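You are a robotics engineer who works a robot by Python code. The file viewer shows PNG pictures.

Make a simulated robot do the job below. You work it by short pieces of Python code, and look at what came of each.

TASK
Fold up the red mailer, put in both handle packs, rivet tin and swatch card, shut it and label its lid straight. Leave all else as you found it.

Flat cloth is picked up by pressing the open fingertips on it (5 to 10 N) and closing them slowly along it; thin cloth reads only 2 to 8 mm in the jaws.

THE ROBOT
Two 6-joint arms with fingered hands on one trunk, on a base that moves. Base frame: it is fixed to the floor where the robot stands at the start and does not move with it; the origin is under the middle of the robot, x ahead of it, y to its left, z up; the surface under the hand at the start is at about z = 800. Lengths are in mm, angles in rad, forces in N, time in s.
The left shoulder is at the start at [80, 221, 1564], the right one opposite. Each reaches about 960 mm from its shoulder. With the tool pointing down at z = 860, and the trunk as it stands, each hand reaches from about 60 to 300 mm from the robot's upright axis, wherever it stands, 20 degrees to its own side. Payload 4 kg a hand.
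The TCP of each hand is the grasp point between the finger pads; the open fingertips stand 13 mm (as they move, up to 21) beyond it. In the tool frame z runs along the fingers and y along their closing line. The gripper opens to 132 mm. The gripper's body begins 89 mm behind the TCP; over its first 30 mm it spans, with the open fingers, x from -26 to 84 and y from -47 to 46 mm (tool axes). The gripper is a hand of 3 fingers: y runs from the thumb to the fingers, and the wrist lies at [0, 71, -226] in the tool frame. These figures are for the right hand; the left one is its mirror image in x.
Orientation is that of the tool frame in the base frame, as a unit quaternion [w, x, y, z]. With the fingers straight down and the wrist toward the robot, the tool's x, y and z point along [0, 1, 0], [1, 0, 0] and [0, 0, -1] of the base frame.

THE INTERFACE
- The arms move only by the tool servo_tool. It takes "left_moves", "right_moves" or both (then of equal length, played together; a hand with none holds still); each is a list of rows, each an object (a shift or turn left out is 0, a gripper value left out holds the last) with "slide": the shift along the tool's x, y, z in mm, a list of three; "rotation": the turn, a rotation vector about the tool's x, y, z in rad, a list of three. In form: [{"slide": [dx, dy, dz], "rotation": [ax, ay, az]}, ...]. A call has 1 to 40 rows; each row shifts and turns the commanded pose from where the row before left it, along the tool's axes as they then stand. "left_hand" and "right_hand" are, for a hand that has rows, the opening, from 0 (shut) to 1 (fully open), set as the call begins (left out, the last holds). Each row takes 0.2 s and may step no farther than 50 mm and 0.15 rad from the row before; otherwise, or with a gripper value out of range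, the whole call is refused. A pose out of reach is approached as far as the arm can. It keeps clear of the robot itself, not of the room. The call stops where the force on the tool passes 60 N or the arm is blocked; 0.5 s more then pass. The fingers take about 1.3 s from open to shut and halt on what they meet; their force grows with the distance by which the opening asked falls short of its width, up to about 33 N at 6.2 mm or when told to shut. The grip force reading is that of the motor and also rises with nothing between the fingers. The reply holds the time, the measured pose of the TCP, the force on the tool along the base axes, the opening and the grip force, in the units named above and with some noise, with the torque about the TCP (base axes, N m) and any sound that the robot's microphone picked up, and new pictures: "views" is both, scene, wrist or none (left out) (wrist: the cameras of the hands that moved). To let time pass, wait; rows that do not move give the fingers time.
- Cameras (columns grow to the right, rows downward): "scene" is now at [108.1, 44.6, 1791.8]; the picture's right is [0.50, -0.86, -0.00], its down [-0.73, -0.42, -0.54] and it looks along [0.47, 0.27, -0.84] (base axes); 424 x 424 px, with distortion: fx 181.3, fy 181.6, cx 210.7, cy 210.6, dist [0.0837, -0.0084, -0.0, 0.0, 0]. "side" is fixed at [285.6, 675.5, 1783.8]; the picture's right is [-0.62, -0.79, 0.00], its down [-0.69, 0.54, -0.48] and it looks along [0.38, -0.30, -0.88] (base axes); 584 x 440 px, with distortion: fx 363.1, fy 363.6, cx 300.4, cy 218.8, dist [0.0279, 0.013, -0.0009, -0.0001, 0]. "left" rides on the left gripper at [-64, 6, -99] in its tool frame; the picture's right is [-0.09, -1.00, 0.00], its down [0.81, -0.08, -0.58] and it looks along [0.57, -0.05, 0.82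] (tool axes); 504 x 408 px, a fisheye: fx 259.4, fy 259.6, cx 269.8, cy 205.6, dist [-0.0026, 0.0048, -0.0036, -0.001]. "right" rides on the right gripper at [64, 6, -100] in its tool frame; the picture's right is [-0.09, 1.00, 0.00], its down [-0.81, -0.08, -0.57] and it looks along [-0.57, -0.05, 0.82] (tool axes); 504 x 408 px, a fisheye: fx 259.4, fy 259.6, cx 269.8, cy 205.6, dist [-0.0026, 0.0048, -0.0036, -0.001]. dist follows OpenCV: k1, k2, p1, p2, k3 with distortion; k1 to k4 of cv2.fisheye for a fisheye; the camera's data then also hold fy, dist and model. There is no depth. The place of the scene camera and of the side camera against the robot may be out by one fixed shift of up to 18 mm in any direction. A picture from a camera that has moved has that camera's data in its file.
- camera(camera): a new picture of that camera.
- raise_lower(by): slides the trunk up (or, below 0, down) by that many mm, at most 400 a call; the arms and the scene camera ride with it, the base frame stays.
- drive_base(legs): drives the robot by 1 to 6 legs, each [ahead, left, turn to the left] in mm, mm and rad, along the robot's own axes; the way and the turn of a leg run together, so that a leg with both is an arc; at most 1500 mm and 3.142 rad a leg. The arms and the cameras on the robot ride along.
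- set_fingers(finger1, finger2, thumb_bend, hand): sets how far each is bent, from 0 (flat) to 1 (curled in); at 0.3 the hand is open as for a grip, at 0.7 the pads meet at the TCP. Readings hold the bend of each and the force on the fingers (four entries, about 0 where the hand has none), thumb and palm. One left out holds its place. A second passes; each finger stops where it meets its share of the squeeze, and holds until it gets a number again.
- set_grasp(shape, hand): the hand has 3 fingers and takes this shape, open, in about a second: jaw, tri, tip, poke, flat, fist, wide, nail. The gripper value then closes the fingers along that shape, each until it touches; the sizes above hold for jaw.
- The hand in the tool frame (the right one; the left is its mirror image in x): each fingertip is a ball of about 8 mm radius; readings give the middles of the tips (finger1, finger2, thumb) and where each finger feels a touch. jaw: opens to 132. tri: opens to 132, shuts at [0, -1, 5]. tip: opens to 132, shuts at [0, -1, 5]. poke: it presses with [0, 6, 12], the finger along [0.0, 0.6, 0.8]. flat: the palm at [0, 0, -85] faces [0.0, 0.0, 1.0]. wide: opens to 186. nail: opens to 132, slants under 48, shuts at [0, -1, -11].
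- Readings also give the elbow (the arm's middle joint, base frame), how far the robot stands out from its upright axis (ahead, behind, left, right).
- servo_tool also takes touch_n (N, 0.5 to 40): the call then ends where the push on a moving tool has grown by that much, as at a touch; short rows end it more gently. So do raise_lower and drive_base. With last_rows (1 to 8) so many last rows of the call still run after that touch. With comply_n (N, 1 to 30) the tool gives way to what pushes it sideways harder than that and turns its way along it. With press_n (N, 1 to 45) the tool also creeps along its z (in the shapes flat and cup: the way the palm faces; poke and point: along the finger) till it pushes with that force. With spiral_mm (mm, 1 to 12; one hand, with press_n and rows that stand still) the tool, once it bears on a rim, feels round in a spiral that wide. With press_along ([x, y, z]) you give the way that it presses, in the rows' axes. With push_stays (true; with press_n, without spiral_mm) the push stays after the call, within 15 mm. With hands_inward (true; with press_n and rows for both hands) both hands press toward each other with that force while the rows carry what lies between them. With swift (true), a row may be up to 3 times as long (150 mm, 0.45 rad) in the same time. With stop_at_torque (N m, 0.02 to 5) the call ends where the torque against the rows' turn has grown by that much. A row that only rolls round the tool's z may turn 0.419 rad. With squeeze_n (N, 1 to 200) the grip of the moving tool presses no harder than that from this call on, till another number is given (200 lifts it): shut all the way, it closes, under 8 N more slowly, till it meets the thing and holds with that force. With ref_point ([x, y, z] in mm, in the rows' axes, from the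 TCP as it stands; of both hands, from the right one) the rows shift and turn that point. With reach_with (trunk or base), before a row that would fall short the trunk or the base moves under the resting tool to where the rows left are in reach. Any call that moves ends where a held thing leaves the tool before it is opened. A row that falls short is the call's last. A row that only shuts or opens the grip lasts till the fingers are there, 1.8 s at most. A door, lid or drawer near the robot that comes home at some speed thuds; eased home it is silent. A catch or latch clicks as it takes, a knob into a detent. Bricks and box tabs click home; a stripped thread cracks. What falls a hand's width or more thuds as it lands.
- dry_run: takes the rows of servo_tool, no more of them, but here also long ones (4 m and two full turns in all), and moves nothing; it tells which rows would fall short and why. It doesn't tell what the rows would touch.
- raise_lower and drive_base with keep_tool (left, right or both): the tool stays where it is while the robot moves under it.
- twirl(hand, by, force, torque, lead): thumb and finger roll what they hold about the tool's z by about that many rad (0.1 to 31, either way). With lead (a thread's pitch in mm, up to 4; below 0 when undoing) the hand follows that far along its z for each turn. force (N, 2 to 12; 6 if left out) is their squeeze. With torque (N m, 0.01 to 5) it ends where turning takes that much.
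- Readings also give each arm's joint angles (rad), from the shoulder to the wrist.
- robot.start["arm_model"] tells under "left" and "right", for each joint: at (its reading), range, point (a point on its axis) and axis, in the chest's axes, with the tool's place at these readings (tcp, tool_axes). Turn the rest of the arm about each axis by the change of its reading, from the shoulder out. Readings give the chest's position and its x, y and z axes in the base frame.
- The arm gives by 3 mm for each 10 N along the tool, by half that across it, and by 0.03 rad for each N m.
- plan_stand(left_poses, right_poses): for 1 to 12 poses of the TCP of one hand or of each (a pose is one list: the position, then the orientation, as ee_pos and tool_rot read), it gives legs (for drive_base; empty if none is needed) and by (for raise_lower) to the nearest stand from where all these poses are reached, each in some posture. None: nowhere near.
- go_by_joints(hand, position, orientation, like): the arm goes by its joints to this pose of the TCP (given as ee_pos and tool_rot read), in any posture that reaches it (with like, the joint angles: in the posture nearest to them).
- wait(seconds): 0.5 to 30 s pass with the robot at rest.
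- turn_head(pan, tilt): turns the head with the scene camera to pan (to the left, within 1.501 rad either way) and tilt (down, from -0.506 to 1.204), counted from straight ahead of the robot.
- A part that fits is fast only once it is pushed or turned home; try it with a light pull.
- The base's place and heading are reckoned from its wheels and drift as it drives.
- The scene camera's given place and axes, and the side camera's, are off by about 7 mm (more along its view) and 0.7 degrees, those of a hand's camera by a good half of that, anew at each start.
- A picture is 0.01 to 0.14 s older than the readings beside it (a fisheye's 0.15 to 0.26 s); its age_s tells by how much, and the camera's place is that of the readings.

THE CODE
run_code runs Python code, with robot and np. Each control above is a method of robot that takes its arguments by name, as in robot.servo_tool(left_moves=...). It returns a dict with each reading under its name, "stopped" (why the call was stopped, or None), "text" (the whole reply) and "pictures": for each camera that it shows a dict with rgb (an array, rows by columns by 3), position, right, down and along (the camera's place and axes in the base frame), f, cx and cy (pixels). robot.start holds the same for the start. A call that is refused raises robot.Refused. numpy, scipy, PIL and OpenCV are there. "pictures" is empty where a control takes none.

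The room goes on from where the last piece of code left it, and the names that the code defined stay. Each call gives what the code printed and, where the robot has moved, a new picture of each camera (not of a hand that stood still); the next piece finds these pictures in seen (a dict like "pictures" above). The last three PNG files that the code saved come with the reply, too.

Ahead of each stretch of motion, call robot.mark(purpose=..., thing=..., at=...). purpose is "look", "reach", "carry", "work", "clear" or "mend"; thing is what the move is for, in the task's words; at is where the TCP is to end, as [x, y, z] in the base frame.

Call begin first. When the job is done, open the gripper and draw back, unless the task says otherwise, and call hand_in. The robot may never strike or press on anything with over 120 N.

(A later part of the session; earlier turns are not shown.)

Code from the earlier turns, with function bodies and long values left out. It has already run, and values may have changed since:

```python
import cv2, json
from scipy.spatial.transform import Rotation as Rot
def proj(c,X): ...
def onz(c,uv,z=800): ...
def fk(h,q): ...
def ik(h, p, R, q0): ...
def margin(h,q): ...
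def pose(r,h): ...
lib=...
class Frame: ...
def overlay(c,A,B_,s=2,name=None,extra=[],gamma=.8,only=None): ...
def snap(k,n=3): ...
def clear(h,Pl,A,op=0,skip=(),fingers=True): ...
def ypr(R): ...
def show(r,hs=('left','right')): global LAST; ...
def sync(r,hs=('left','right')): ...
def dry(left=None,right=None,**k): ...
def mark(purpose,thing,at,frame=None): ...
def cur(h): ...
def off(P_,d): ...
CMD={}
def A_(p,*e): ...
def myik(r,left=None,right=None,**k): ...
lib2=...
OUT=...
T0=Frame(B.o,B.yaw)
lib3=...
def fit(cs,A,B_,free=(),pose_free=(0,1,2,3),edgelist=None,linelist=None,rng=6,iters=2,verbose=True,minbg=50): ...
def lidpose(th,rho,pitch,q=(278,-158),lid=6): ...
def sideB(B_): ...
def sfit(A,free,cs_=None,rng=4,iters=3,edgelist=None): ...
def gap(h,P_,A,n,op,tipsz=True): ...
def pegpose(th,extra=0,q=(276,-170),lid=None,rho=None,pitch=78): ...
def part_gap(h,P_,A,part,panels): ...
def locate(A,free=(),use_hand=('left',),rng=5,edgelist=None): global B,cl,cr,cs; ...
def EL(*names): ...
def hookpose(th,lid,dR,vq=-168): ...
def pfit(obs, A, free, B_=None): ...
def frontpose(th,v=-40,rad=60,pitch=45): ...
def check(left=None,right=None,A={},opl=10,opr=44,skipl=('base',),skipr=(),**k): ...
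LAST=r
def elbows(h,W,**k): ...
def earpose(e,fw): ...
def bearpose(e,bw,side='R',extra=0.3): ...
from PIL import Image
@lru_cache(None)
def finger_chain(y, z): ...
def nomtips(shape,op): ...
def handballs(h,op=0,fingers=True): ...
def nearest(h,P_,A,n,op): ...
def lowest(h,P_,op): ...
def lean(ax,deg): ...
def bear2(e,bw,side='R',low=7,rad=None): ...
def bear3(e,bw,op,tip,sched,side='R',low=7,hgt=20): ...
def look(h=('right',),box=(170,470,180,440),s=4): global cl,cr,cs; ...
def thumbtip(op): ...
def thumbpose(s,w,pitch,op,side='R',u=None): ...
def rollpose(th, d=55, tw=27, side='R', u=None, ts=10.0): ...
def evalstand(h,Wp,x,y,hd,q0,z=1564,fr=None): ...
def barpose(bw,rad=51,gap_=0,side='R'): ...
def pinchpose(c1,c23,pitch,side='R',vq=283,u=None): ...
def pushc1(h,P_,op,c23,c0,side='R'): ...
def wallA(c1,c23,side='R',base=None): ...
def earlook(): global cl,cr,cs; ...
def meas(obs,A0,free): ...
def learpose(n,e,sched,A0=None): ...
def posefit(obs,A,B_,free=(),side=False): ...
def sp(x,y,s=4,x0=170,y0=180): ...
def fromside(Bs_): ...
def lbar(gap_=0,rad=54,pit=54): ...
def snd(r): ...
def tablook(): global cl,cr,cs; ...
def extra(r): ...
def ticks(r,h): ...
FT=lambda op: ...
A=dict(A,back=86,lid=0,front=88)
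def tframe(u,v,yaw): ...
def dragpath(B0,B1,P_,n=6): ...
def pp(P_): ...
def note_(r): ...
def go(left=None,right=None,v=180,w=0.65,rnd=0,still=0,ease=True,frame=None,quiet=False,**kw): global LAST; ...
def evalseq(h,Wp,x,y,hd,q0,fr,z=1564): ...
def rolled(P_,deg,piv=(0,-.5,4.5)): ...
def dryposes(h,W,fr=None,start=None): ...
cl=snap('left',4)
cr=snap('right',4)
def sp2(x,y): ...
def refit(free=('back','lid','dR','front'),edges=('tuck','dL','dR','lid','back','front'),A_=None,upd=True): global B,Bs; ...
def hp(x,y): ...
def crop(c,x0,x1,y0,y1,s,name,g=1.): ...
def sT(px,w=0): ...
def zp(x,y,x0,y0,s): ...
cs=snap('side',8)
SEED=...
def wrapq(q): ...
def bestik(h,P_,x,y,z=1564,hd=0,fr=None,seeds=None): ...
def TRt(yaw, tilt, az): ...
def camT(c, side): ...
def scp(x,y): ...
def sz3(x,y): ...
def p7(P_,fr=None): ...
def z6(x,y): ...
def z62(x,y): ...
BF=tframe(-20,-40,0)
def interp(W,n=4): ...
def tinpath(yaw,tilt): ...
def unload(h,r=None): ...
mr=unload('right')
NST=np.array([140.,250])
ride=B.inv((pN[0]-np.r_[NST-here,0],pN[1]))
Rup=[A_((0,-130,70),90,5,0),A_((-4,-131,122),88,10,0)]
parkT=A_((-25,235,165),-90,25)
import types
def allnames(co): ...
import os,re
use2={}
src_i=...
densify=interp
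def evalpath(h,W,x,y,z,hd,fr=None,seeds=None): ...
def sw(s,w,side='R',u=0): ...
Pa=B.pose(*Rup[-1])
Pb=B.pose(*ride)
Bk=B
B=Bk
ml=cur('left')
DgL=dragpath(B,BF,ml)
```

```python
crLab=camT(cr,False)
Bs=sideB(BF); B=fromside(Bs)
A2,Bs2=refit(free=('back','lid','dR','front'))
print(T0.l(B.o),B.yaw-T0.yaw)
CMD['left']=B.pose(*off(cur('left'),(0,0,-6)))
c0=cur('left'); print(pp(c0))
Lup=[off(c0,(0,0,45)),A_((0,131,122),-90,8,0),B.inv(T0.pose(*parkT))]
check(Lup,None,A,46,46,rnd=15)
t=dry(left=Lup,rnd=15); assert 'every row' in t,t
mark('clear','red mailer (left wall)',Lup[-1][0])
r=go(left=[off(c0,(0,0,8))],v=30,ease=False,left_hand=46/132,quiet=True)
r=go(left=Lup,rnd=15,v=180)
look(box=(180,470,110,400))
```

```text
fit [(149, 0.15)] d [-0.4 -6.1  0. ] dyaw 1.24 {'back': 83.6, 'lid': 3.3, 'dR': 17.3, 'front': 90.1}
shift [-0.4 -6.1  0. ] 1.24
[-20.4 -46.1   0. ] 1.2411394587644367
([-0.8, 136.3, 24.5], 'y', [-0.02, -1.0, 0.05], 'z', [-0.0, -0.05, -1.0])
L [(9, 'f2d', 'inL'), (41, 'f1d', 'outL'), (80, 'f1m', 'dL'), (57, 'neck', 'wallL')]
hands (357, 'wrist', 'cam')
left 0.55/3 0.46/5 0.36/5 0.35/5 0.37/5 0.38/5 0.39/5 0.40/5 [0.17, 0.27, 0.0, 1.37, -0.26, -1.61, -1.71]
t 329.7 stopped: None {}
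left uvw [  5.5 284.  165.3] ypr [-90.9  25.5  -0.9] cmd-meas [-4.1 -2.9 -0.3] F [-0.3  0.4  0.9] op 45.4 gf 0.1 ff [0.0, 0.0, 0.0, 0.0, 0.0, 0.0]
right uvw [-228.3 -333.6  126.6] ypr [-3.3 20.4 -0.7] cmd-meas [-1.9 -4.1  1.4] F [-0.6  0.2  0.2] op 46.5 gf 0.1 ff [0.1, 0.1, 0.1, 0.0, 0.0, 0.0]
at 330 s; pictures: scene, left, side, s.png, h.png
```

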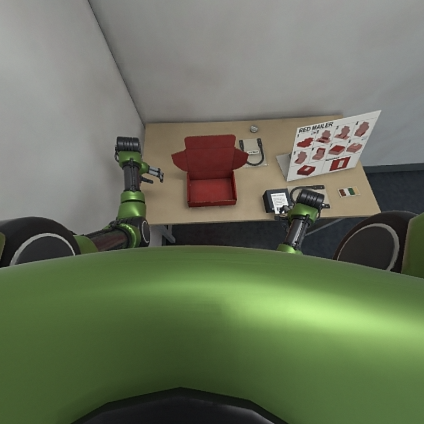

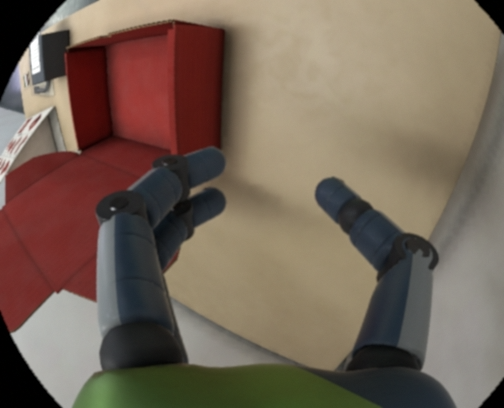

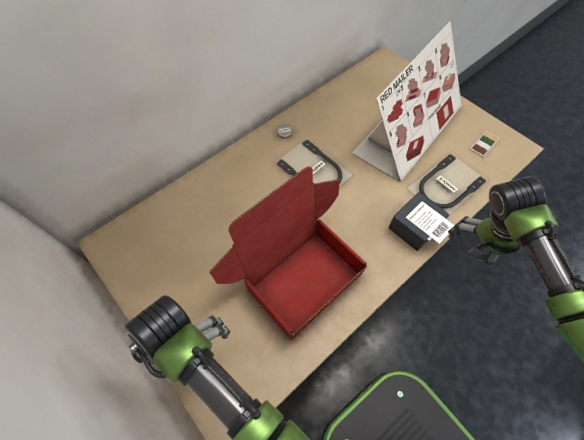

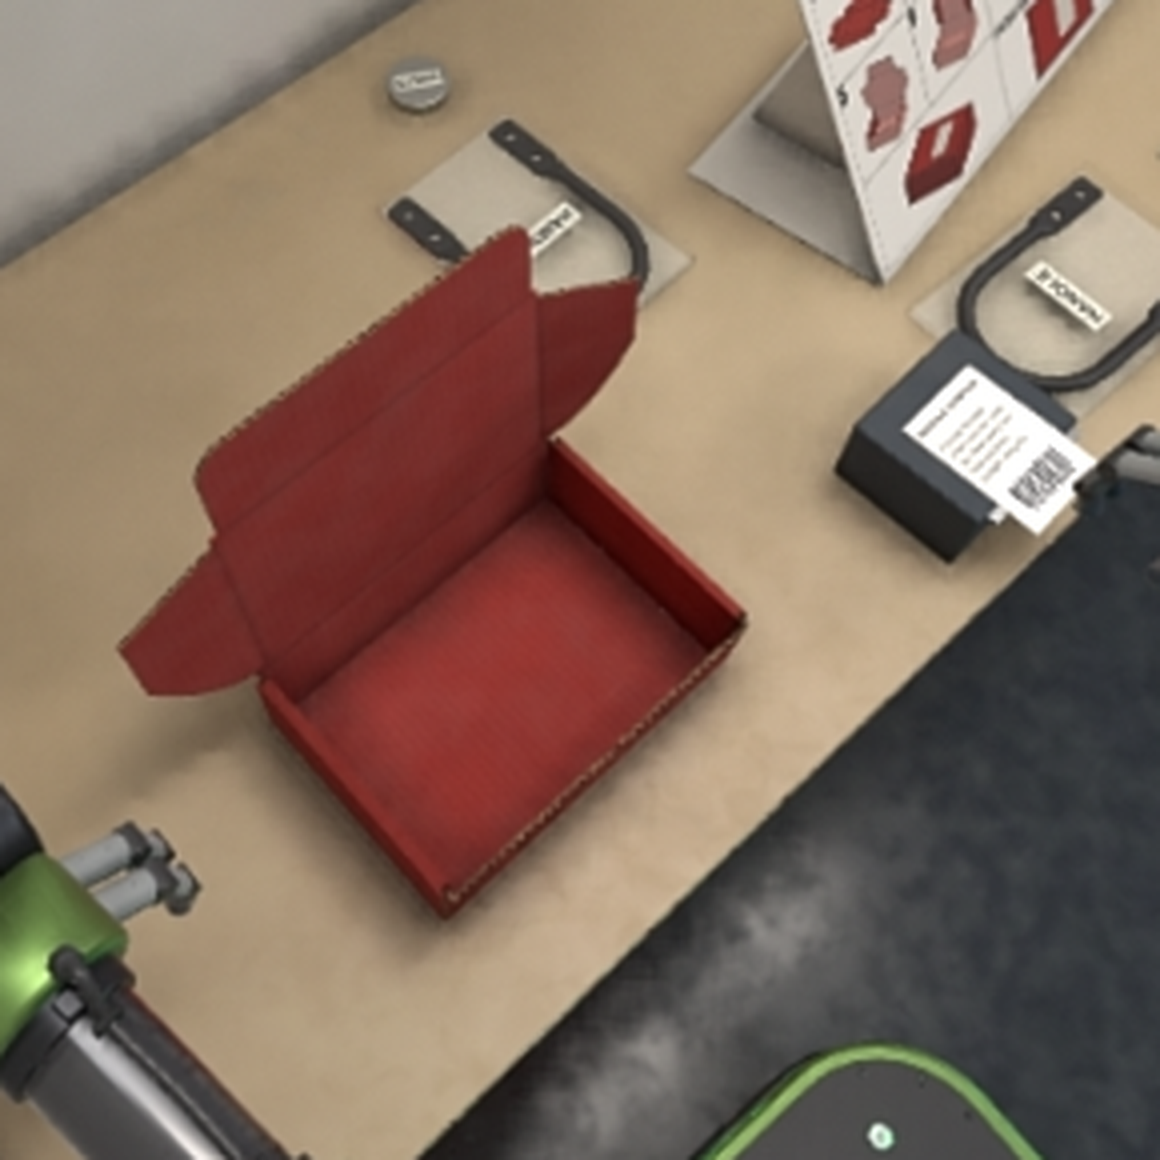

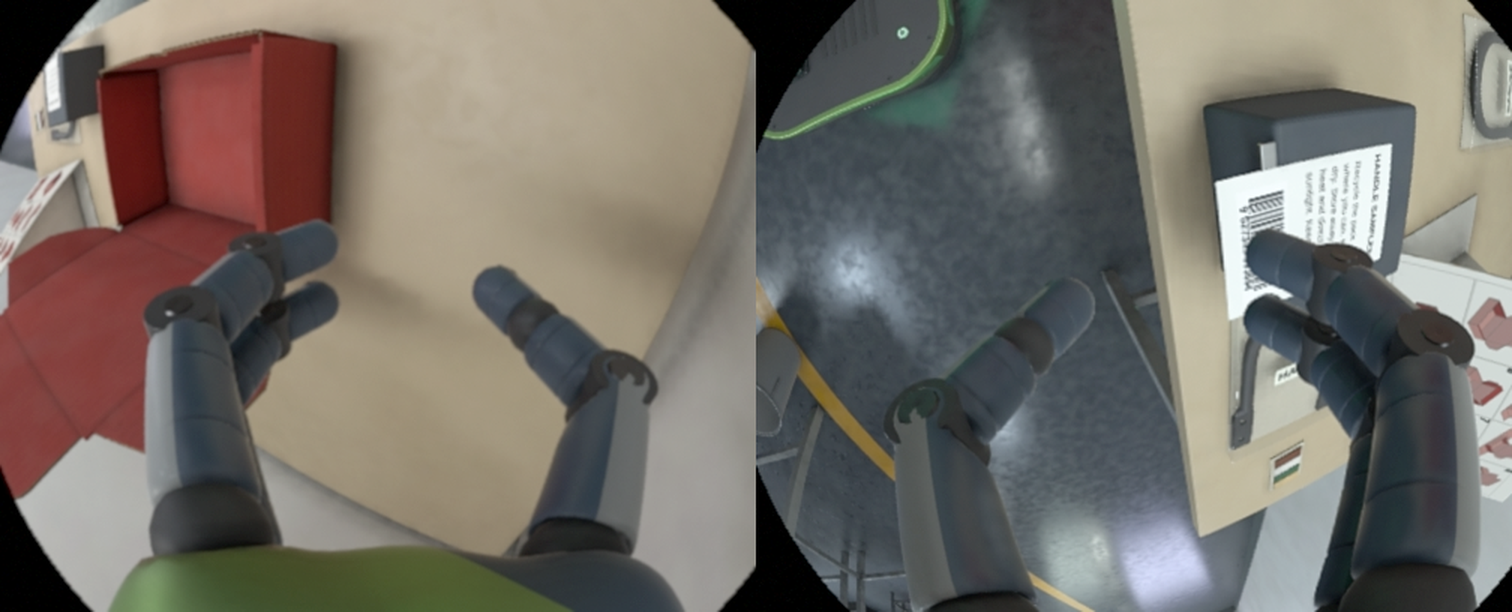

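```python
A.update(back=87,lid=0,front=87)
Bs=Frame(Bs.w([0,4,0]),Bs.yaw)
print([e[:1] for e in OUT][:40])
A2,Bs2=refit(free=('back','lid','dR','front'),edges=('tuck','dL','dR','lid','back','front','outL','outR','strR','base'))
print(T0.l(B.o),B.yaw-T0.yaw)
overlay(cs,A,Bs,5,'o.png'); Image.open('o.png').crop((1000,800,1900,1750)).save('o.png')
Al,Bl=fit([cl],A,B,(),pose_free=(0,1,3),rng=5,linelist=[],iters=3,edgelist=EL('tuck','dL','dR','lid','back','front','outL','outR','strR','base'))
overlay(cl,A,B,3,'o2.png')
```

```text
[('front',), ('front',), ('tuck',), ('efL',), ('ebL',), ('inL',), ('inL',), ('inL',), ('inL',), ('inL',), ('dL',), ('dL',), ('tuck',), ('efL',), ('efR',), ('ebR',), ('inR',), ('inR',), ('inR',), ('inR',), ('inR',), ('dR',), ('dR',), ('tuck',), ('efR',)]
fit [(166, 0.14)] d [ 0.2 -0.4  0. ] dyaw -0.26 {'back': 84.4, 'lid': 2.3, 'dR': 17.0, 'front': 89.4}
shift [ 0.2 -0.4  0. ] -0.26
[-20.2 -42.5   0. ] 0.9796916310616846
fit [(55, 0.16)] d [-1.6  3.7  0. ] dyaw -0.20 {}
at 330 s; pictures: o.png, o2.png
```

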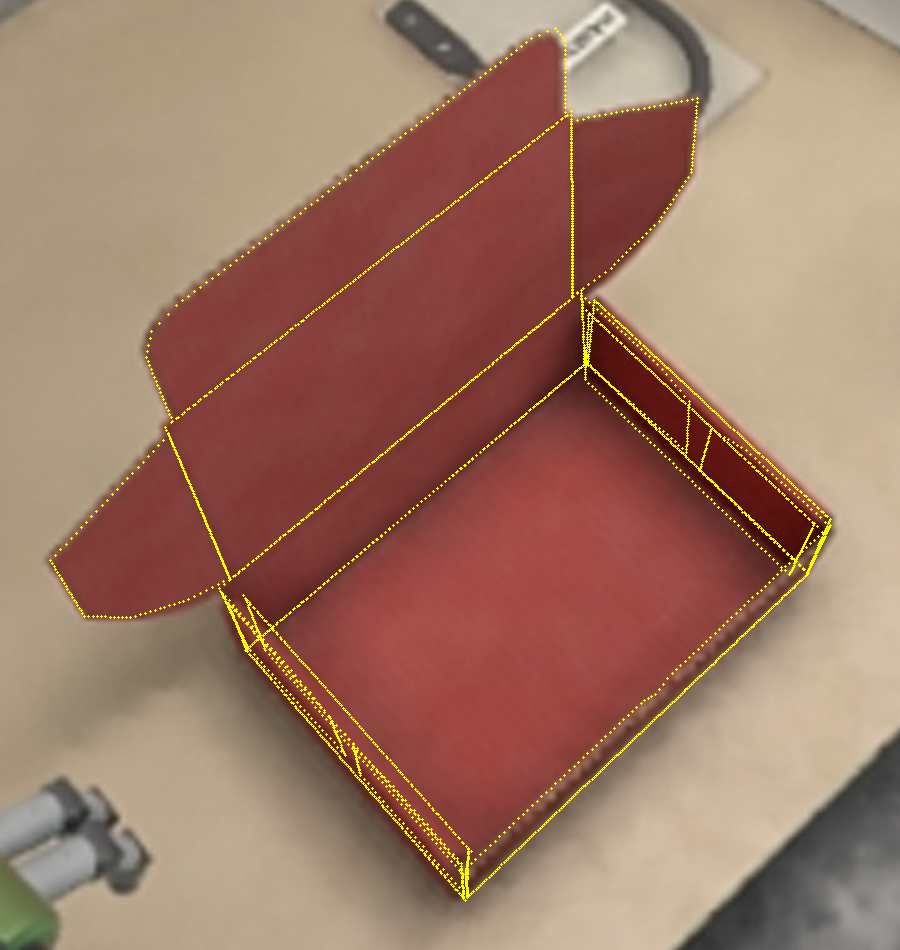

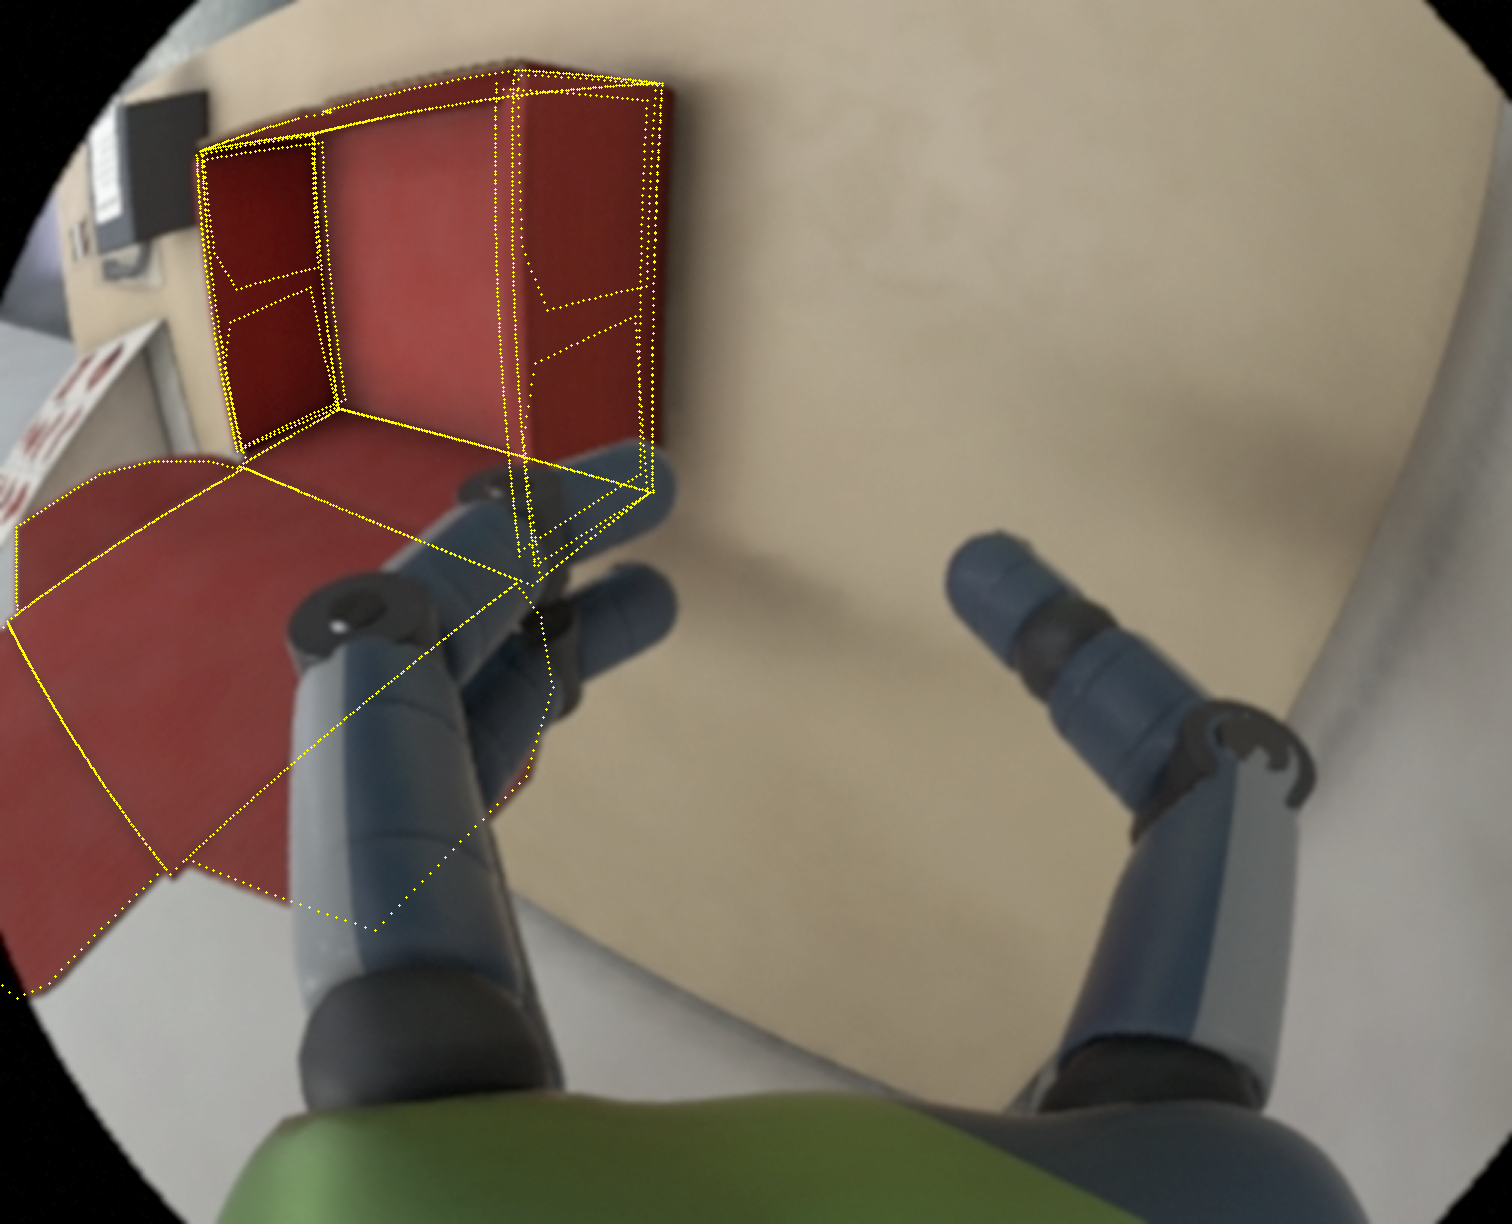

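```python
OUT+=[('base',(-85,132),(85,132)),('base',(-91.4,-125),(-91.4,125)),('outR',(-80,-215),(80,-215))]
EB=('tuck','dL','dR','base','outR')
A.update(front=86)
A2,Bs2=refit(free=('back','lid','dR','dL'),edges=EB)
print(T0.l(B.o),B.yaw-T0.yaw)
overlay(cs,A,Bs,5,'o.png'); Image.open('o.png').crop((1000,800,1900,1750)).save('o.png')
ELl=[('base',(-85,132),(85,132))]+EL('dR','tuck','dL')
Al,Bl=fit([cl],A,B,('front',),pose_free=(0,1,3),rng=5,linelist=[],iters=3,edgelist=ELl+EL('front'))
clbefore=cl; dl0=(B.l(Bl.o),Bl.yaw-B.yaw)
```

```text
fit [(260, 0.22)] d [12.2 -0.4  0. ] dyaw -0.04 {'back': 91.5, 'lid': -4.2, 'dR': 17.9, 'dL': 1.2}
shift [12.2 -0.4  0. ] -0.04
[ -8.  -42.7   0. ] 0.9368639690046869
fit [(58, 0.1)] d [0.  3.1 0. ] dyaw -0.43 {'front': 78.7}
at 330 s; pictures: o.png
```

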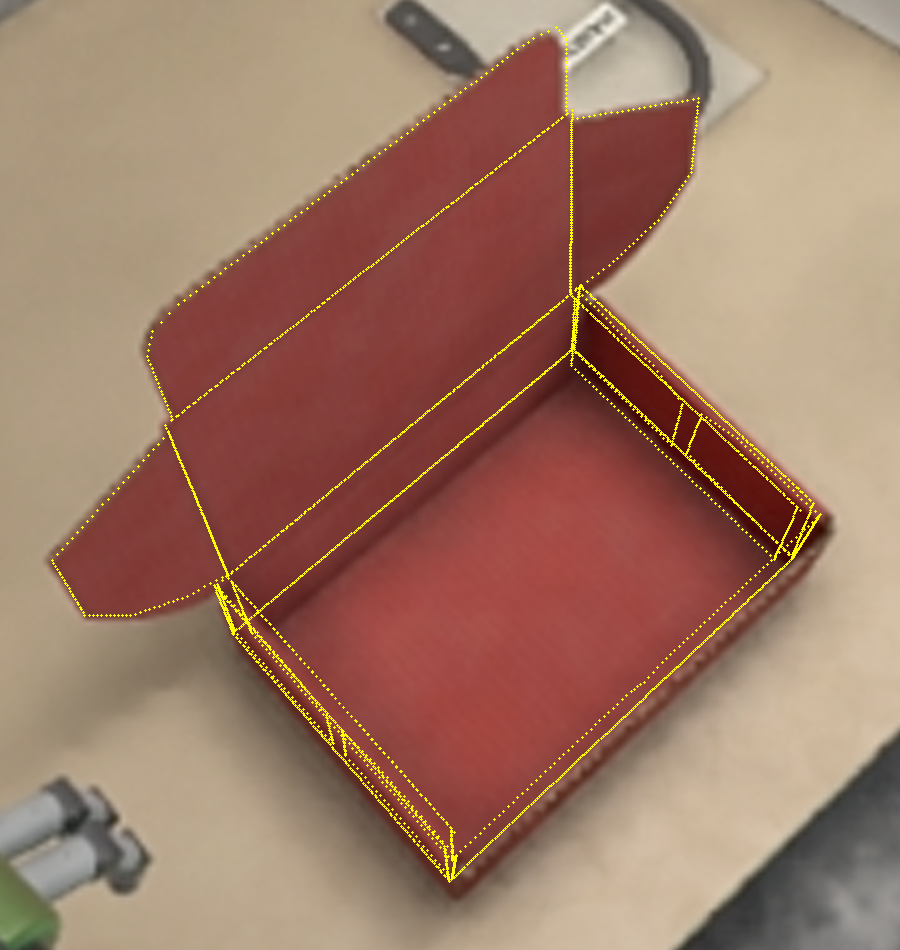

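```python
OUT[:]=[e for e in OUT if not (e[0]=='base' and e[1]==(-91.4,-125))]
Bs=sideB(tframe(-20.2,-42,0.95)); B=fromside(Bs); A.update(back=84.8,lid=2,dR=17,dL=0,front=85.5)
ELb=[('base',(-85,132),(85,132))]+EL('dR','tuck','dL','front')
Al,Bl=fit([cl],A,B,(),pose_free=(0,1,3),rng=5,linelist=[],iters=3,edgelist=ELb)
BlT=(T0.l(Bl.o),Bl.yaw-T0.yaw); print(BlT)
sc0=snap('scene',4); sc0T=camT(sc0,False)
here=np.array(LAST['robot x, y, heading']); d=NST-here[:2]; print(here,d)
mark('reach','near handle pack',(-78,-602,128),T0)
r=note_(robot.drive_base(legs=[[float(d[0]),float(d[1]),0.0]],keep_tool='left')); show(r); print(r['robot x, y, heading'],r['chest position'])
cl=snap('left',3); cr=snap('right',3); cs=snap('side',3)
```

```text
fit [(64, 0.23)] d [2.9 0.2 0. ] dyaw -0.73 {}
(array([-17.3, -41.7,   0. ]), np.float64(0.22388269251438997))
[-36.3 454.4  -0. ] [ 176.3 -204.4]
t 335.6 stopped: None {}
left uvw [  6.6 277.7 164.2] ypr [-91.1  25.5  -0.9] cmd-meas [-6.8 -0.6  0.8] F [-0.  -0.2 -0.7] op 45.4 gf 0.1 ff [0.1, 0.0, 0.0, 0.1, 0.0, 0.0]
right uvw [ -65.8 -553.3  127.3] ypr [-3.3 20.4 -0.9] cmd-meas [-163.   210.4    0.7] F [-0.8 -0.2  0.6] op 46.5 gf 0.1 ff [0.0, 0.0, 0.0, 0.0, 0.0, 0.1]
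[140.7, 251.5, -0.006] [142.3, 252.1, 1563.7]
at 336 s; pictures: scene, right, left, side
```

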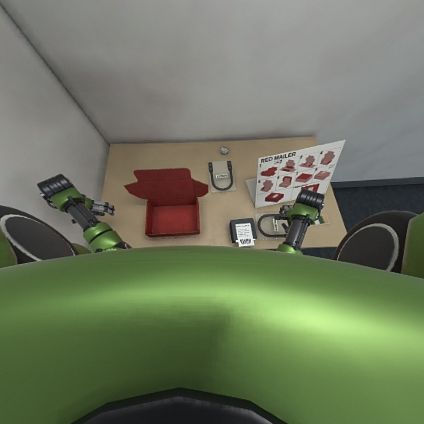

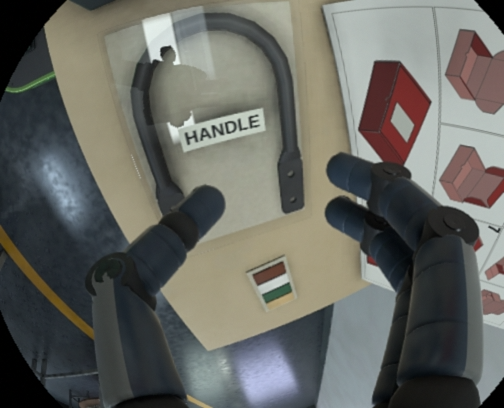

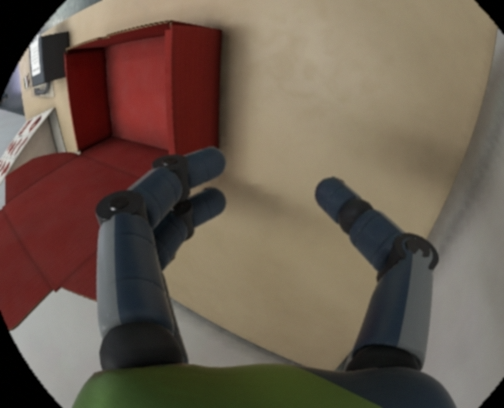

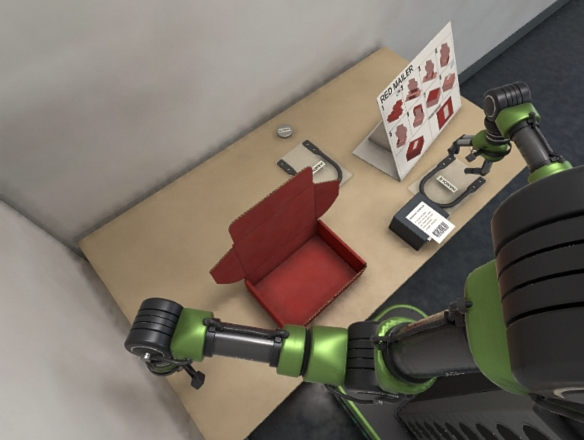

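```python
sync(LAST)
Al,Bl=fit([cl],A,B,(),pose_free=(0,1,3),rng=6,linelist=[],iters=3,edgelist=ELb)
def retable(Bseen,BT):
    global T0,B
    yaw=Bseen.yaw-BT[1]; Rz=Rot.from_euler('z',yaw,degrees=True).as_matrix(); o=Bseen.o-Rz@BT[0]; o[2]=T0.o[2]
    print('T0 shift',T0.l(o).round(1),round(yaw-T0.yaw,2)); T0=Frame(o,yaw); B=fromside(Bs)
retable(Bl,BlT)
crop(cr,90,320,0,250,5,'z1.png',.9)
sc=snap('scene',4)
_=fit([sc],A,B,(),pose_free=(0,1,3),rng=3,linelist=[],iters=3,edgelist=ELb)
_=fit([sc0T],A,Frame(T0.l(B.o),B.yaw-T0.yaw),(),pose_free=(0,1,3),rng=3,linelist=[],iters=3,edgelist=ELb)
```

```text
fit [(76, 0.29)] d [ 6.2 -3.   0. ] dyaw -0.99 {}
T0 shift [ 3.6 -3.3  0. ] -0.26
fit [(164, 0.4)] d [-7.3 -0.   0. ] dyaw -0.27 {}
fit [(169, 0.45)] d [-1.4  2.2  0. ] dyaw -0.87 {}
at 336 s; pictures: z1.png
```

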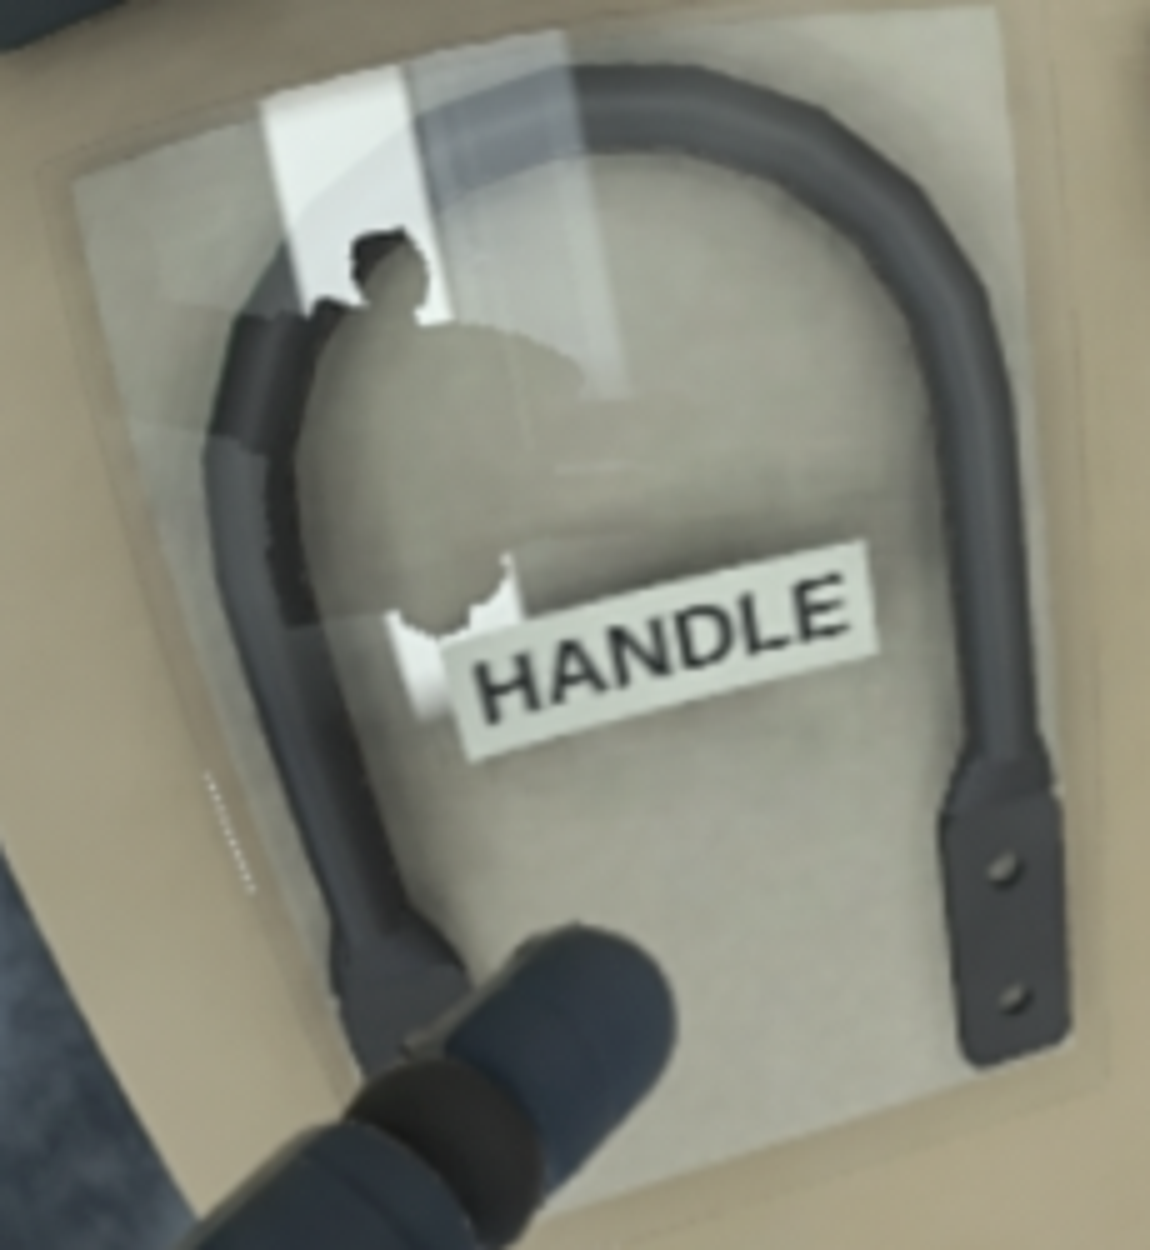

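```python
crT=camT(cr,False)
def z5(x,y): return zp(x,y,90,0,5)
Pb_=np.array([onz(crT,z5(*p),0.5) for p in [(72,182),(995,8),(1070,1045),(540,1215)]]); print(Pb_.round(1),np.linalg.norm(Pb_[1:]-Pb_[:-1],axis=1).round(1))
for w in (14,16,18,20): print(w,[onz(crT,z5(*p),w)[:2].round(1).tolist() for p in [(35,165),(1105,1087),(207,775),(253,890),(1083,400),(262,100),(560,30)]],[onz(crT,z5(*p),w)[:2].round(1).tolist() for p in [(441,645),(864,540),(878,652),(470,762)]])
crop(cr,235,310,245,320,12,'z2.png')
print(pp(T0.inv(CMD['right'])))
```

```text
[[-147.5 -495.     0.5]
 [   0.4 -497.6    0.5]
 [  -4.7 -711.8    0.5]
 [-128.  -708.9    0.5]] [148.  214.3 123.4]
14 [[-149.3, -492.5], [-2.9, -715.3], [-151.4, -591.5], [-151.5, -612.9], [1.7, -568.2], [-115.6, -495.0], [-72.7, -495.5]] [[-109.4, -583.7], [-40.0, -585.1], [-40.5, -604.9], [-110.3, -603.8]]
16 [[-148.8, -492.9], [-3.9, -713.4], [-150.9, -590.9], [-151.0, -612.0], [0.7, -567.8], [-115.4, -495.3], [-73.0, -495.9]] [[-109.3, -583.1], [-40.6, -584.5], [-41.1, -604.1], [-110.2, -603.1]]
18 [[-148.4, -493.2], [-4.9, -711.5], [-150.4, -590.3], [-150.5, -611.2], [-0.3, -567.4], [-115.3, -495.7], [-73.3, -496.2]] [[-109.2, -582.6], [-41.2, -584.0], [-41.7, -603.4], [-110.1, -602.3]]
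20 [[-147.9, -493.6], [-5.9, -709.7], [-149.9, -589.6], [-150.0, -610.4], [-1.4, -567.0], [-115.1, -496.0], [-73.6, -496.6]] [[-109.2, -582.1], [-41.9, -583.4], [-42.3, -602.6], [-110.0, -601.6]]
([-77.6, -593.4, 127.3], 'y', [0.94, -0.03, 0.35], 'z', [0.35, -0.03, -0.94])
at 336 s; pictures: z2.png
```

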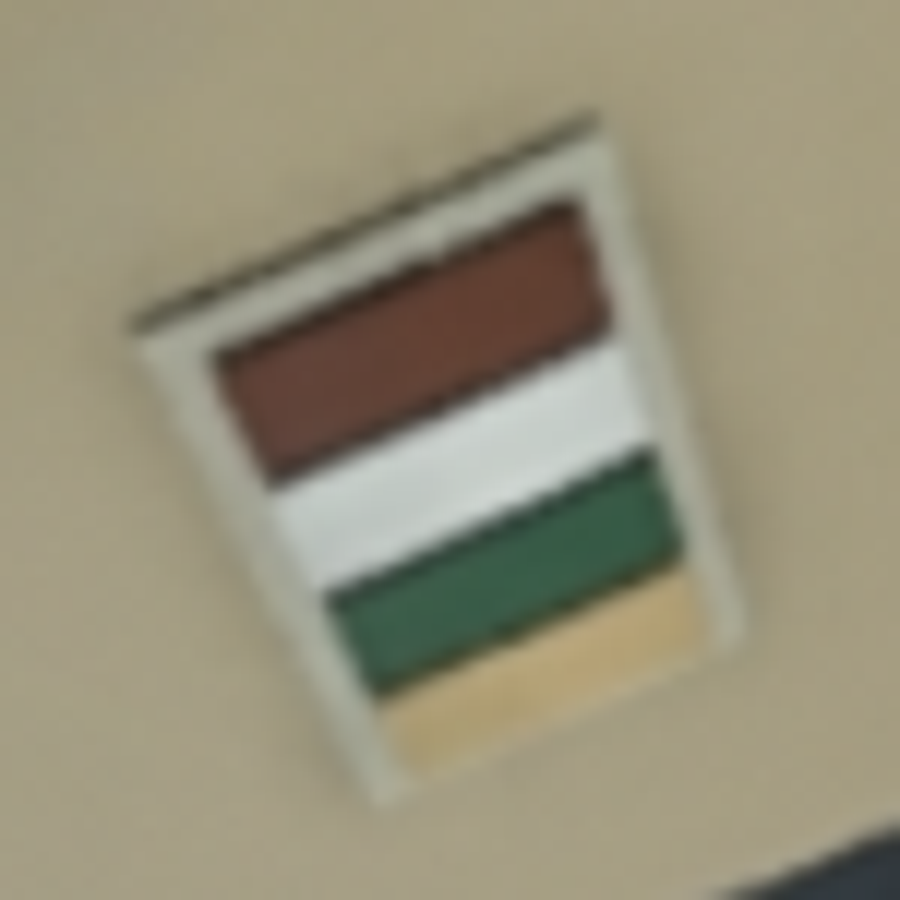

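```python
print([onz(crT,p,0)[:2].round().tolist() for p in [(323,6),(343,130),(361,278)]])
mark('reach','near handle pack',(-76.3,-603.3,10),T0)
r=note_(robot.set_grasp(shape='wide',hand='right')); show(r,('right',)); print(r['right_fingertips'],r['right_bend'],r['right_grip_width'])
Pg=A_((-76.3,-603.3,11),-1.3,0)
print(dry(right=[A_((-76.3,-603.3,45),-1.3,4),Pg],frame=T0,rnd=10))
```

```text
[[34.0, -502.0], [48.0, -629.0], [104.0, -915.0]]
t 336.5 stopped: None {}
right uvw [ -66.3 -550.1  127.3] ypr [-3.1 20.4 -0.9] cmd-meas [-0.2 -0.3  0. ] F [ 0.2  0.7 -0.3] op 183.2 gf 0.1 ff [0.0, 0.0, 0.1, 0.0, 0.0, 0.1]
[[11.0, 100.1, -11.1], [-12.4, 99.9, -10.6], [-0.6, -100.3, -12.9]] [0.04, 0.04, 0.21] 183.2
every row is in reach
right fingertips at the last pose, as now bent (base frame): [[605.0, -109.0, 824.0], [606.0, -133.0, 824.0], [405.0, -126.0, 826.0]]
at 337 s; pictures: scene, right, side
```

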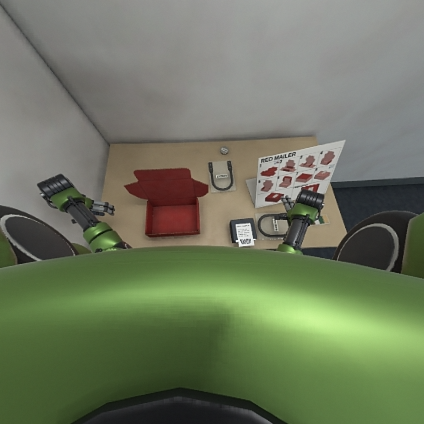

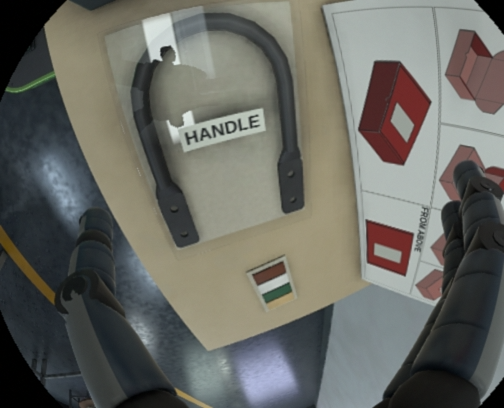

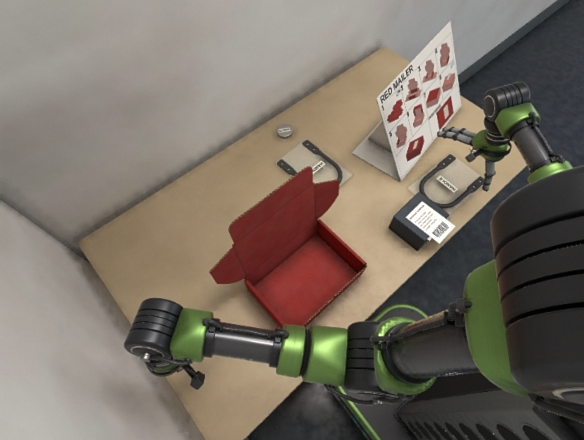

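```python
r=go(right=[A_((-76.3,-603.3,60),-1.3,5),A_((-76.3,-603.3,16),-1.3,0)],frame=T0,rnd=15,v=150,right_hand=168/186,quiet=True)
def showT(r,h='right',fr=None):
    fr=fr or T0; p,R=fr.inv(pose(r,h)); 
    print('t',r['time_s'],r['stopped'],h,'uvw',p.round(1),'ypr',np.round(ypr(R),1),'cmd-meas',(fr.l(CMD[h][0])-p).round(1),'F',r[h+'_ft_force'],'op',r[h+'_grip_width'],'gf',r[h+'_grip_force'],'ff',r[h+'_finger forces'])
    print('   tips',[(p+R@np.array(t)).round(1).tolist() for t in r[h+'_fingertips']],'tool',r[h+'_fingertips'],'touch',r.get(h+'_touch'),'tq',r[h+'_torque'])
showT(r)
cr=snap('right',3); crT=camT(cr,False)
def drawbox(c,corners,name,s=2,g=.8):
    im=np.array(Image.fromarray((255*(c['rgb']/255.)**g).astype(np.uint8)).resize((c['rgb'].shape[1]*s,c['rgb'].shape[0]*s),Image.BICUBIC))
    for poly in corners:
        poly=np.array(poly,float)
        for a,b in zip(poly,np.roll(poly,-1,0)):
            for uv in proj(c,a+np.linspace(0,1,30)[:,None]*(b-a)):
                if np.isfinite(uv).all() and np.abs(uv).max()<5000: cv2.circle(im,(int((uv[0]+.5)*s),int((uv[1]+.5)*s)),1,(255,255,0),-1)
    Image.fromarray(im).save(name)
def rect(cu,cv_,yaw,lu,lv,w):
    c_,s_=np.cos(np.radians(yaw)),np.sin(np.radians(yaw))
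    return [(cu+c_*a*lu/2-s_*b*lv/2,cv_+s_*a*lu/2+c_*b*lv/2,w) for a,b in ((1,1),(1,-1),(-1,-1),(-1,1))]
drawbox(crT,[rect(-76.3,-603.3,-1.3,150,218,0),rect(-76.3,-603.3,-1.3,150,218,17)],'o.png')
```

```text
t 338.8 None right uvw [ -78.3 -605.2   16.6] ypr [-1.5  0.3  0.3] cmd-meas [ 2.   1.9 -0.6] F [0.6, -0.1, 0.0] op 168.6 gf 0.0 ff [0.0, 0.1, 0.0, 0.1, 0.0, 0.0]
   tips [[13.5, -595.3, 23.6], [13.1, -619.8, 21.9], [-171.9, -603.1, 24.0]] tool [[12.3, 91.6, -6.4], [-12.2, 91.8, -4.8], [-0.3, -93.6, -7.9]] touch None tq [-0.01, 0.0, 0.01]
at 339 s; pictures: scene, right, side, o.png
```

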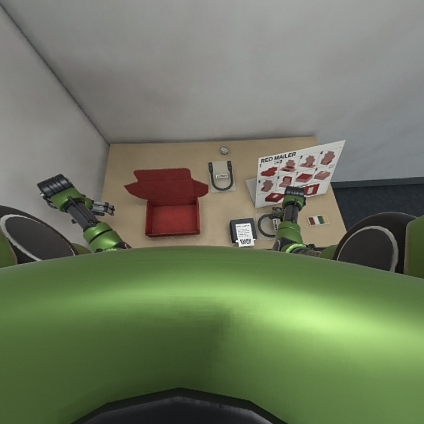

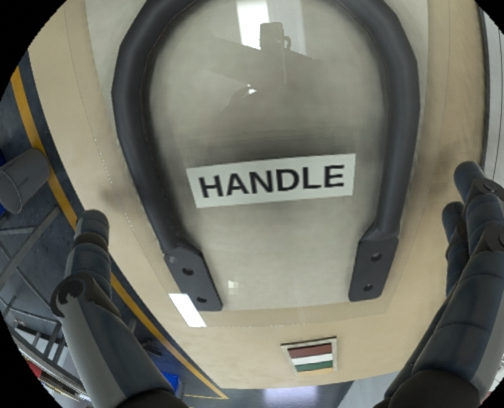

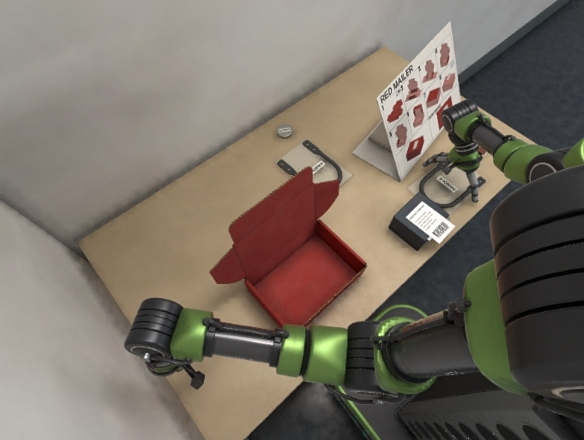

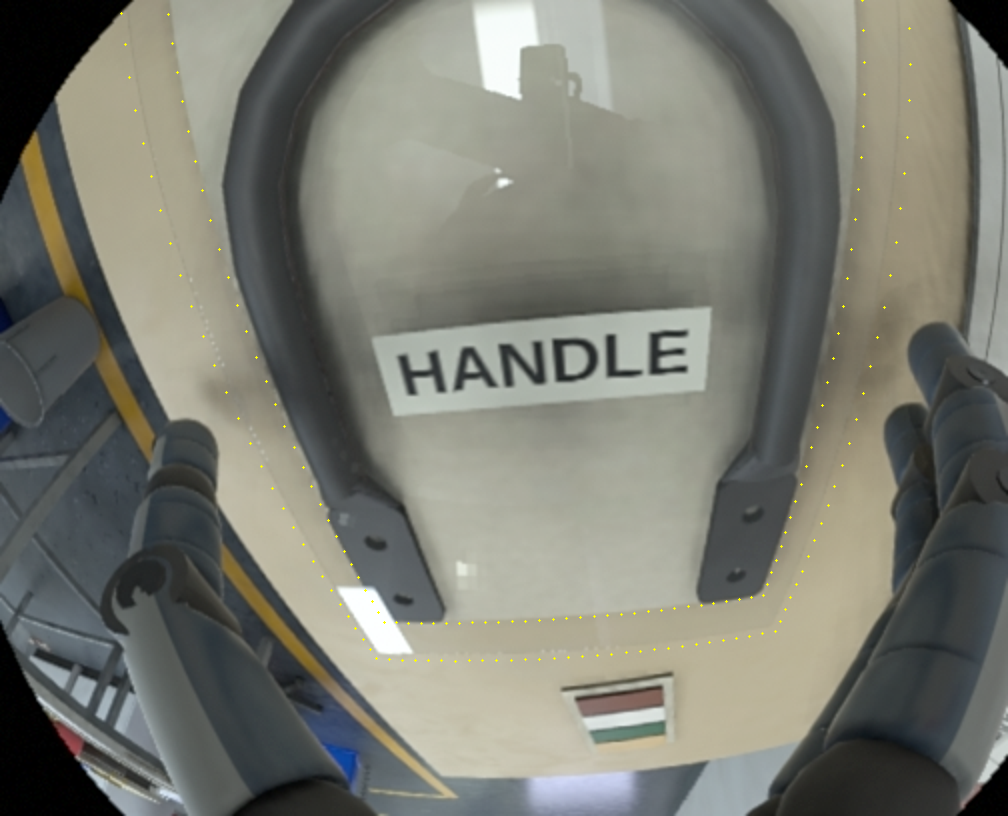

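```python
Pg=A_((-73.5,-602,6.5),-1.2,0)
r=go(right=[Pg],frame=T0,v=40,quiet=True); showT(r)
r=go(right=[Pg],frame=T0,still=4,right_hand=0,squeeze_n=14,quiet=True); showT(r)
```

```text
t 339.7 None right uvw [ -76.1 -604.2    5.9] ypr [-1.5  0.3  0.3] cmd-meas [2.6 2.2 0.6] F [-0.4, 0.4, -0.9] op 168.6 gf 0.0 ff [0.1, 0.1, 0.1, 0.1, 0.0, 0.0]
   tips [[15.8, -594.3, 12.9], [15.4, -618.8, 11.2], [-169.7, -602.1, 13.3]] tool [[12.3, 91.6, -6.4], [-12.2, 91.8, -4.8], [-0.3, -93.6, -7.9]] touch None tq [-0.04, -0.05, -0.01]
t 341.9 None right uvw [ -75.2 -604.5    8.1] ypr [-1.5  0.3  0.3] cmd-meas [ 1.7  2.5 -1.6] F [0.4, 0.0, 3.7] op 156.9 gf 13.8 ff [6.1, 5.8, 0.0, 0.1, 10.8, 0.1]
   tips [[4.2, -594.8, 6.4], [5.2, -617.9, 7.6], [-164.3, -602.1, 12.2]] tool [[11.7, 79.1, 2.3], [-11.4, 80.7, 0.9], [0.1, -89.1, -4.6]] touch [[10.6, 73.2, -6.9], [-12.4, 73.1, -7.7], [-0.2, -80.8, -7.9]] tq [0.04, -0.01, 0.01]
at 342 s; pictures: scene, right, side
```

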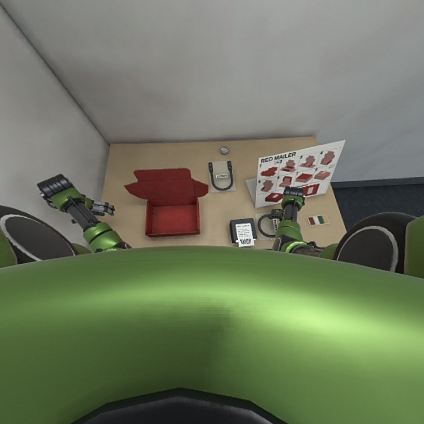

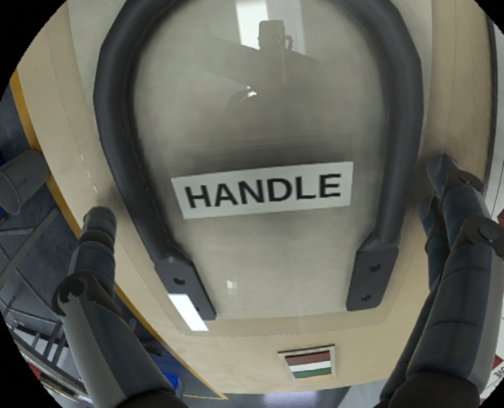

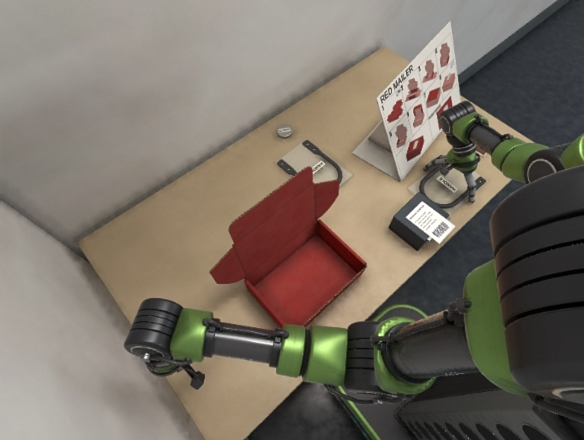

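```python
mark('carry','near handle pack (into the red mailer)',(0,0,45))
r=go(right=[A_((-73.5,-602,36),-1.2,3)],frame=T0,v=45,still=2,quiet=True); showT(r); print(r.get('right_mean force'))
cr=snap('right',3); crT=camT(cr,False)
```

```text
t 343.4 None right uvw [ -75.7 -604.7   35.7] ypr [-1.4  3.   0.2] cmd-meas [2.2 2.7 0.3] F [-0.6, -0.2, -1.1] op 156.3 gf 13.9 ff [5.9, 5.7, 0.0, 0.0, 11.0, 0.0]
   tips [[3.7, -595.0, 37.6], [3.4, -618.9, 37.8], [-165.4, -602.3, 36.9]] tool [[11.7, 79.1, 2.3], [-12.2, 79.4, 2.1], [0.3, -89.6, -5.9]] touch [[11.4, 71.6, -5.5], [-12.1, 73.8, -5.8], [0.8, -81.3, -7.3]] tq [0.04, -0.06, 0.02]
[-0.06, -0.15, -0.85]
at 343 s; pictures: scene, right, side
```

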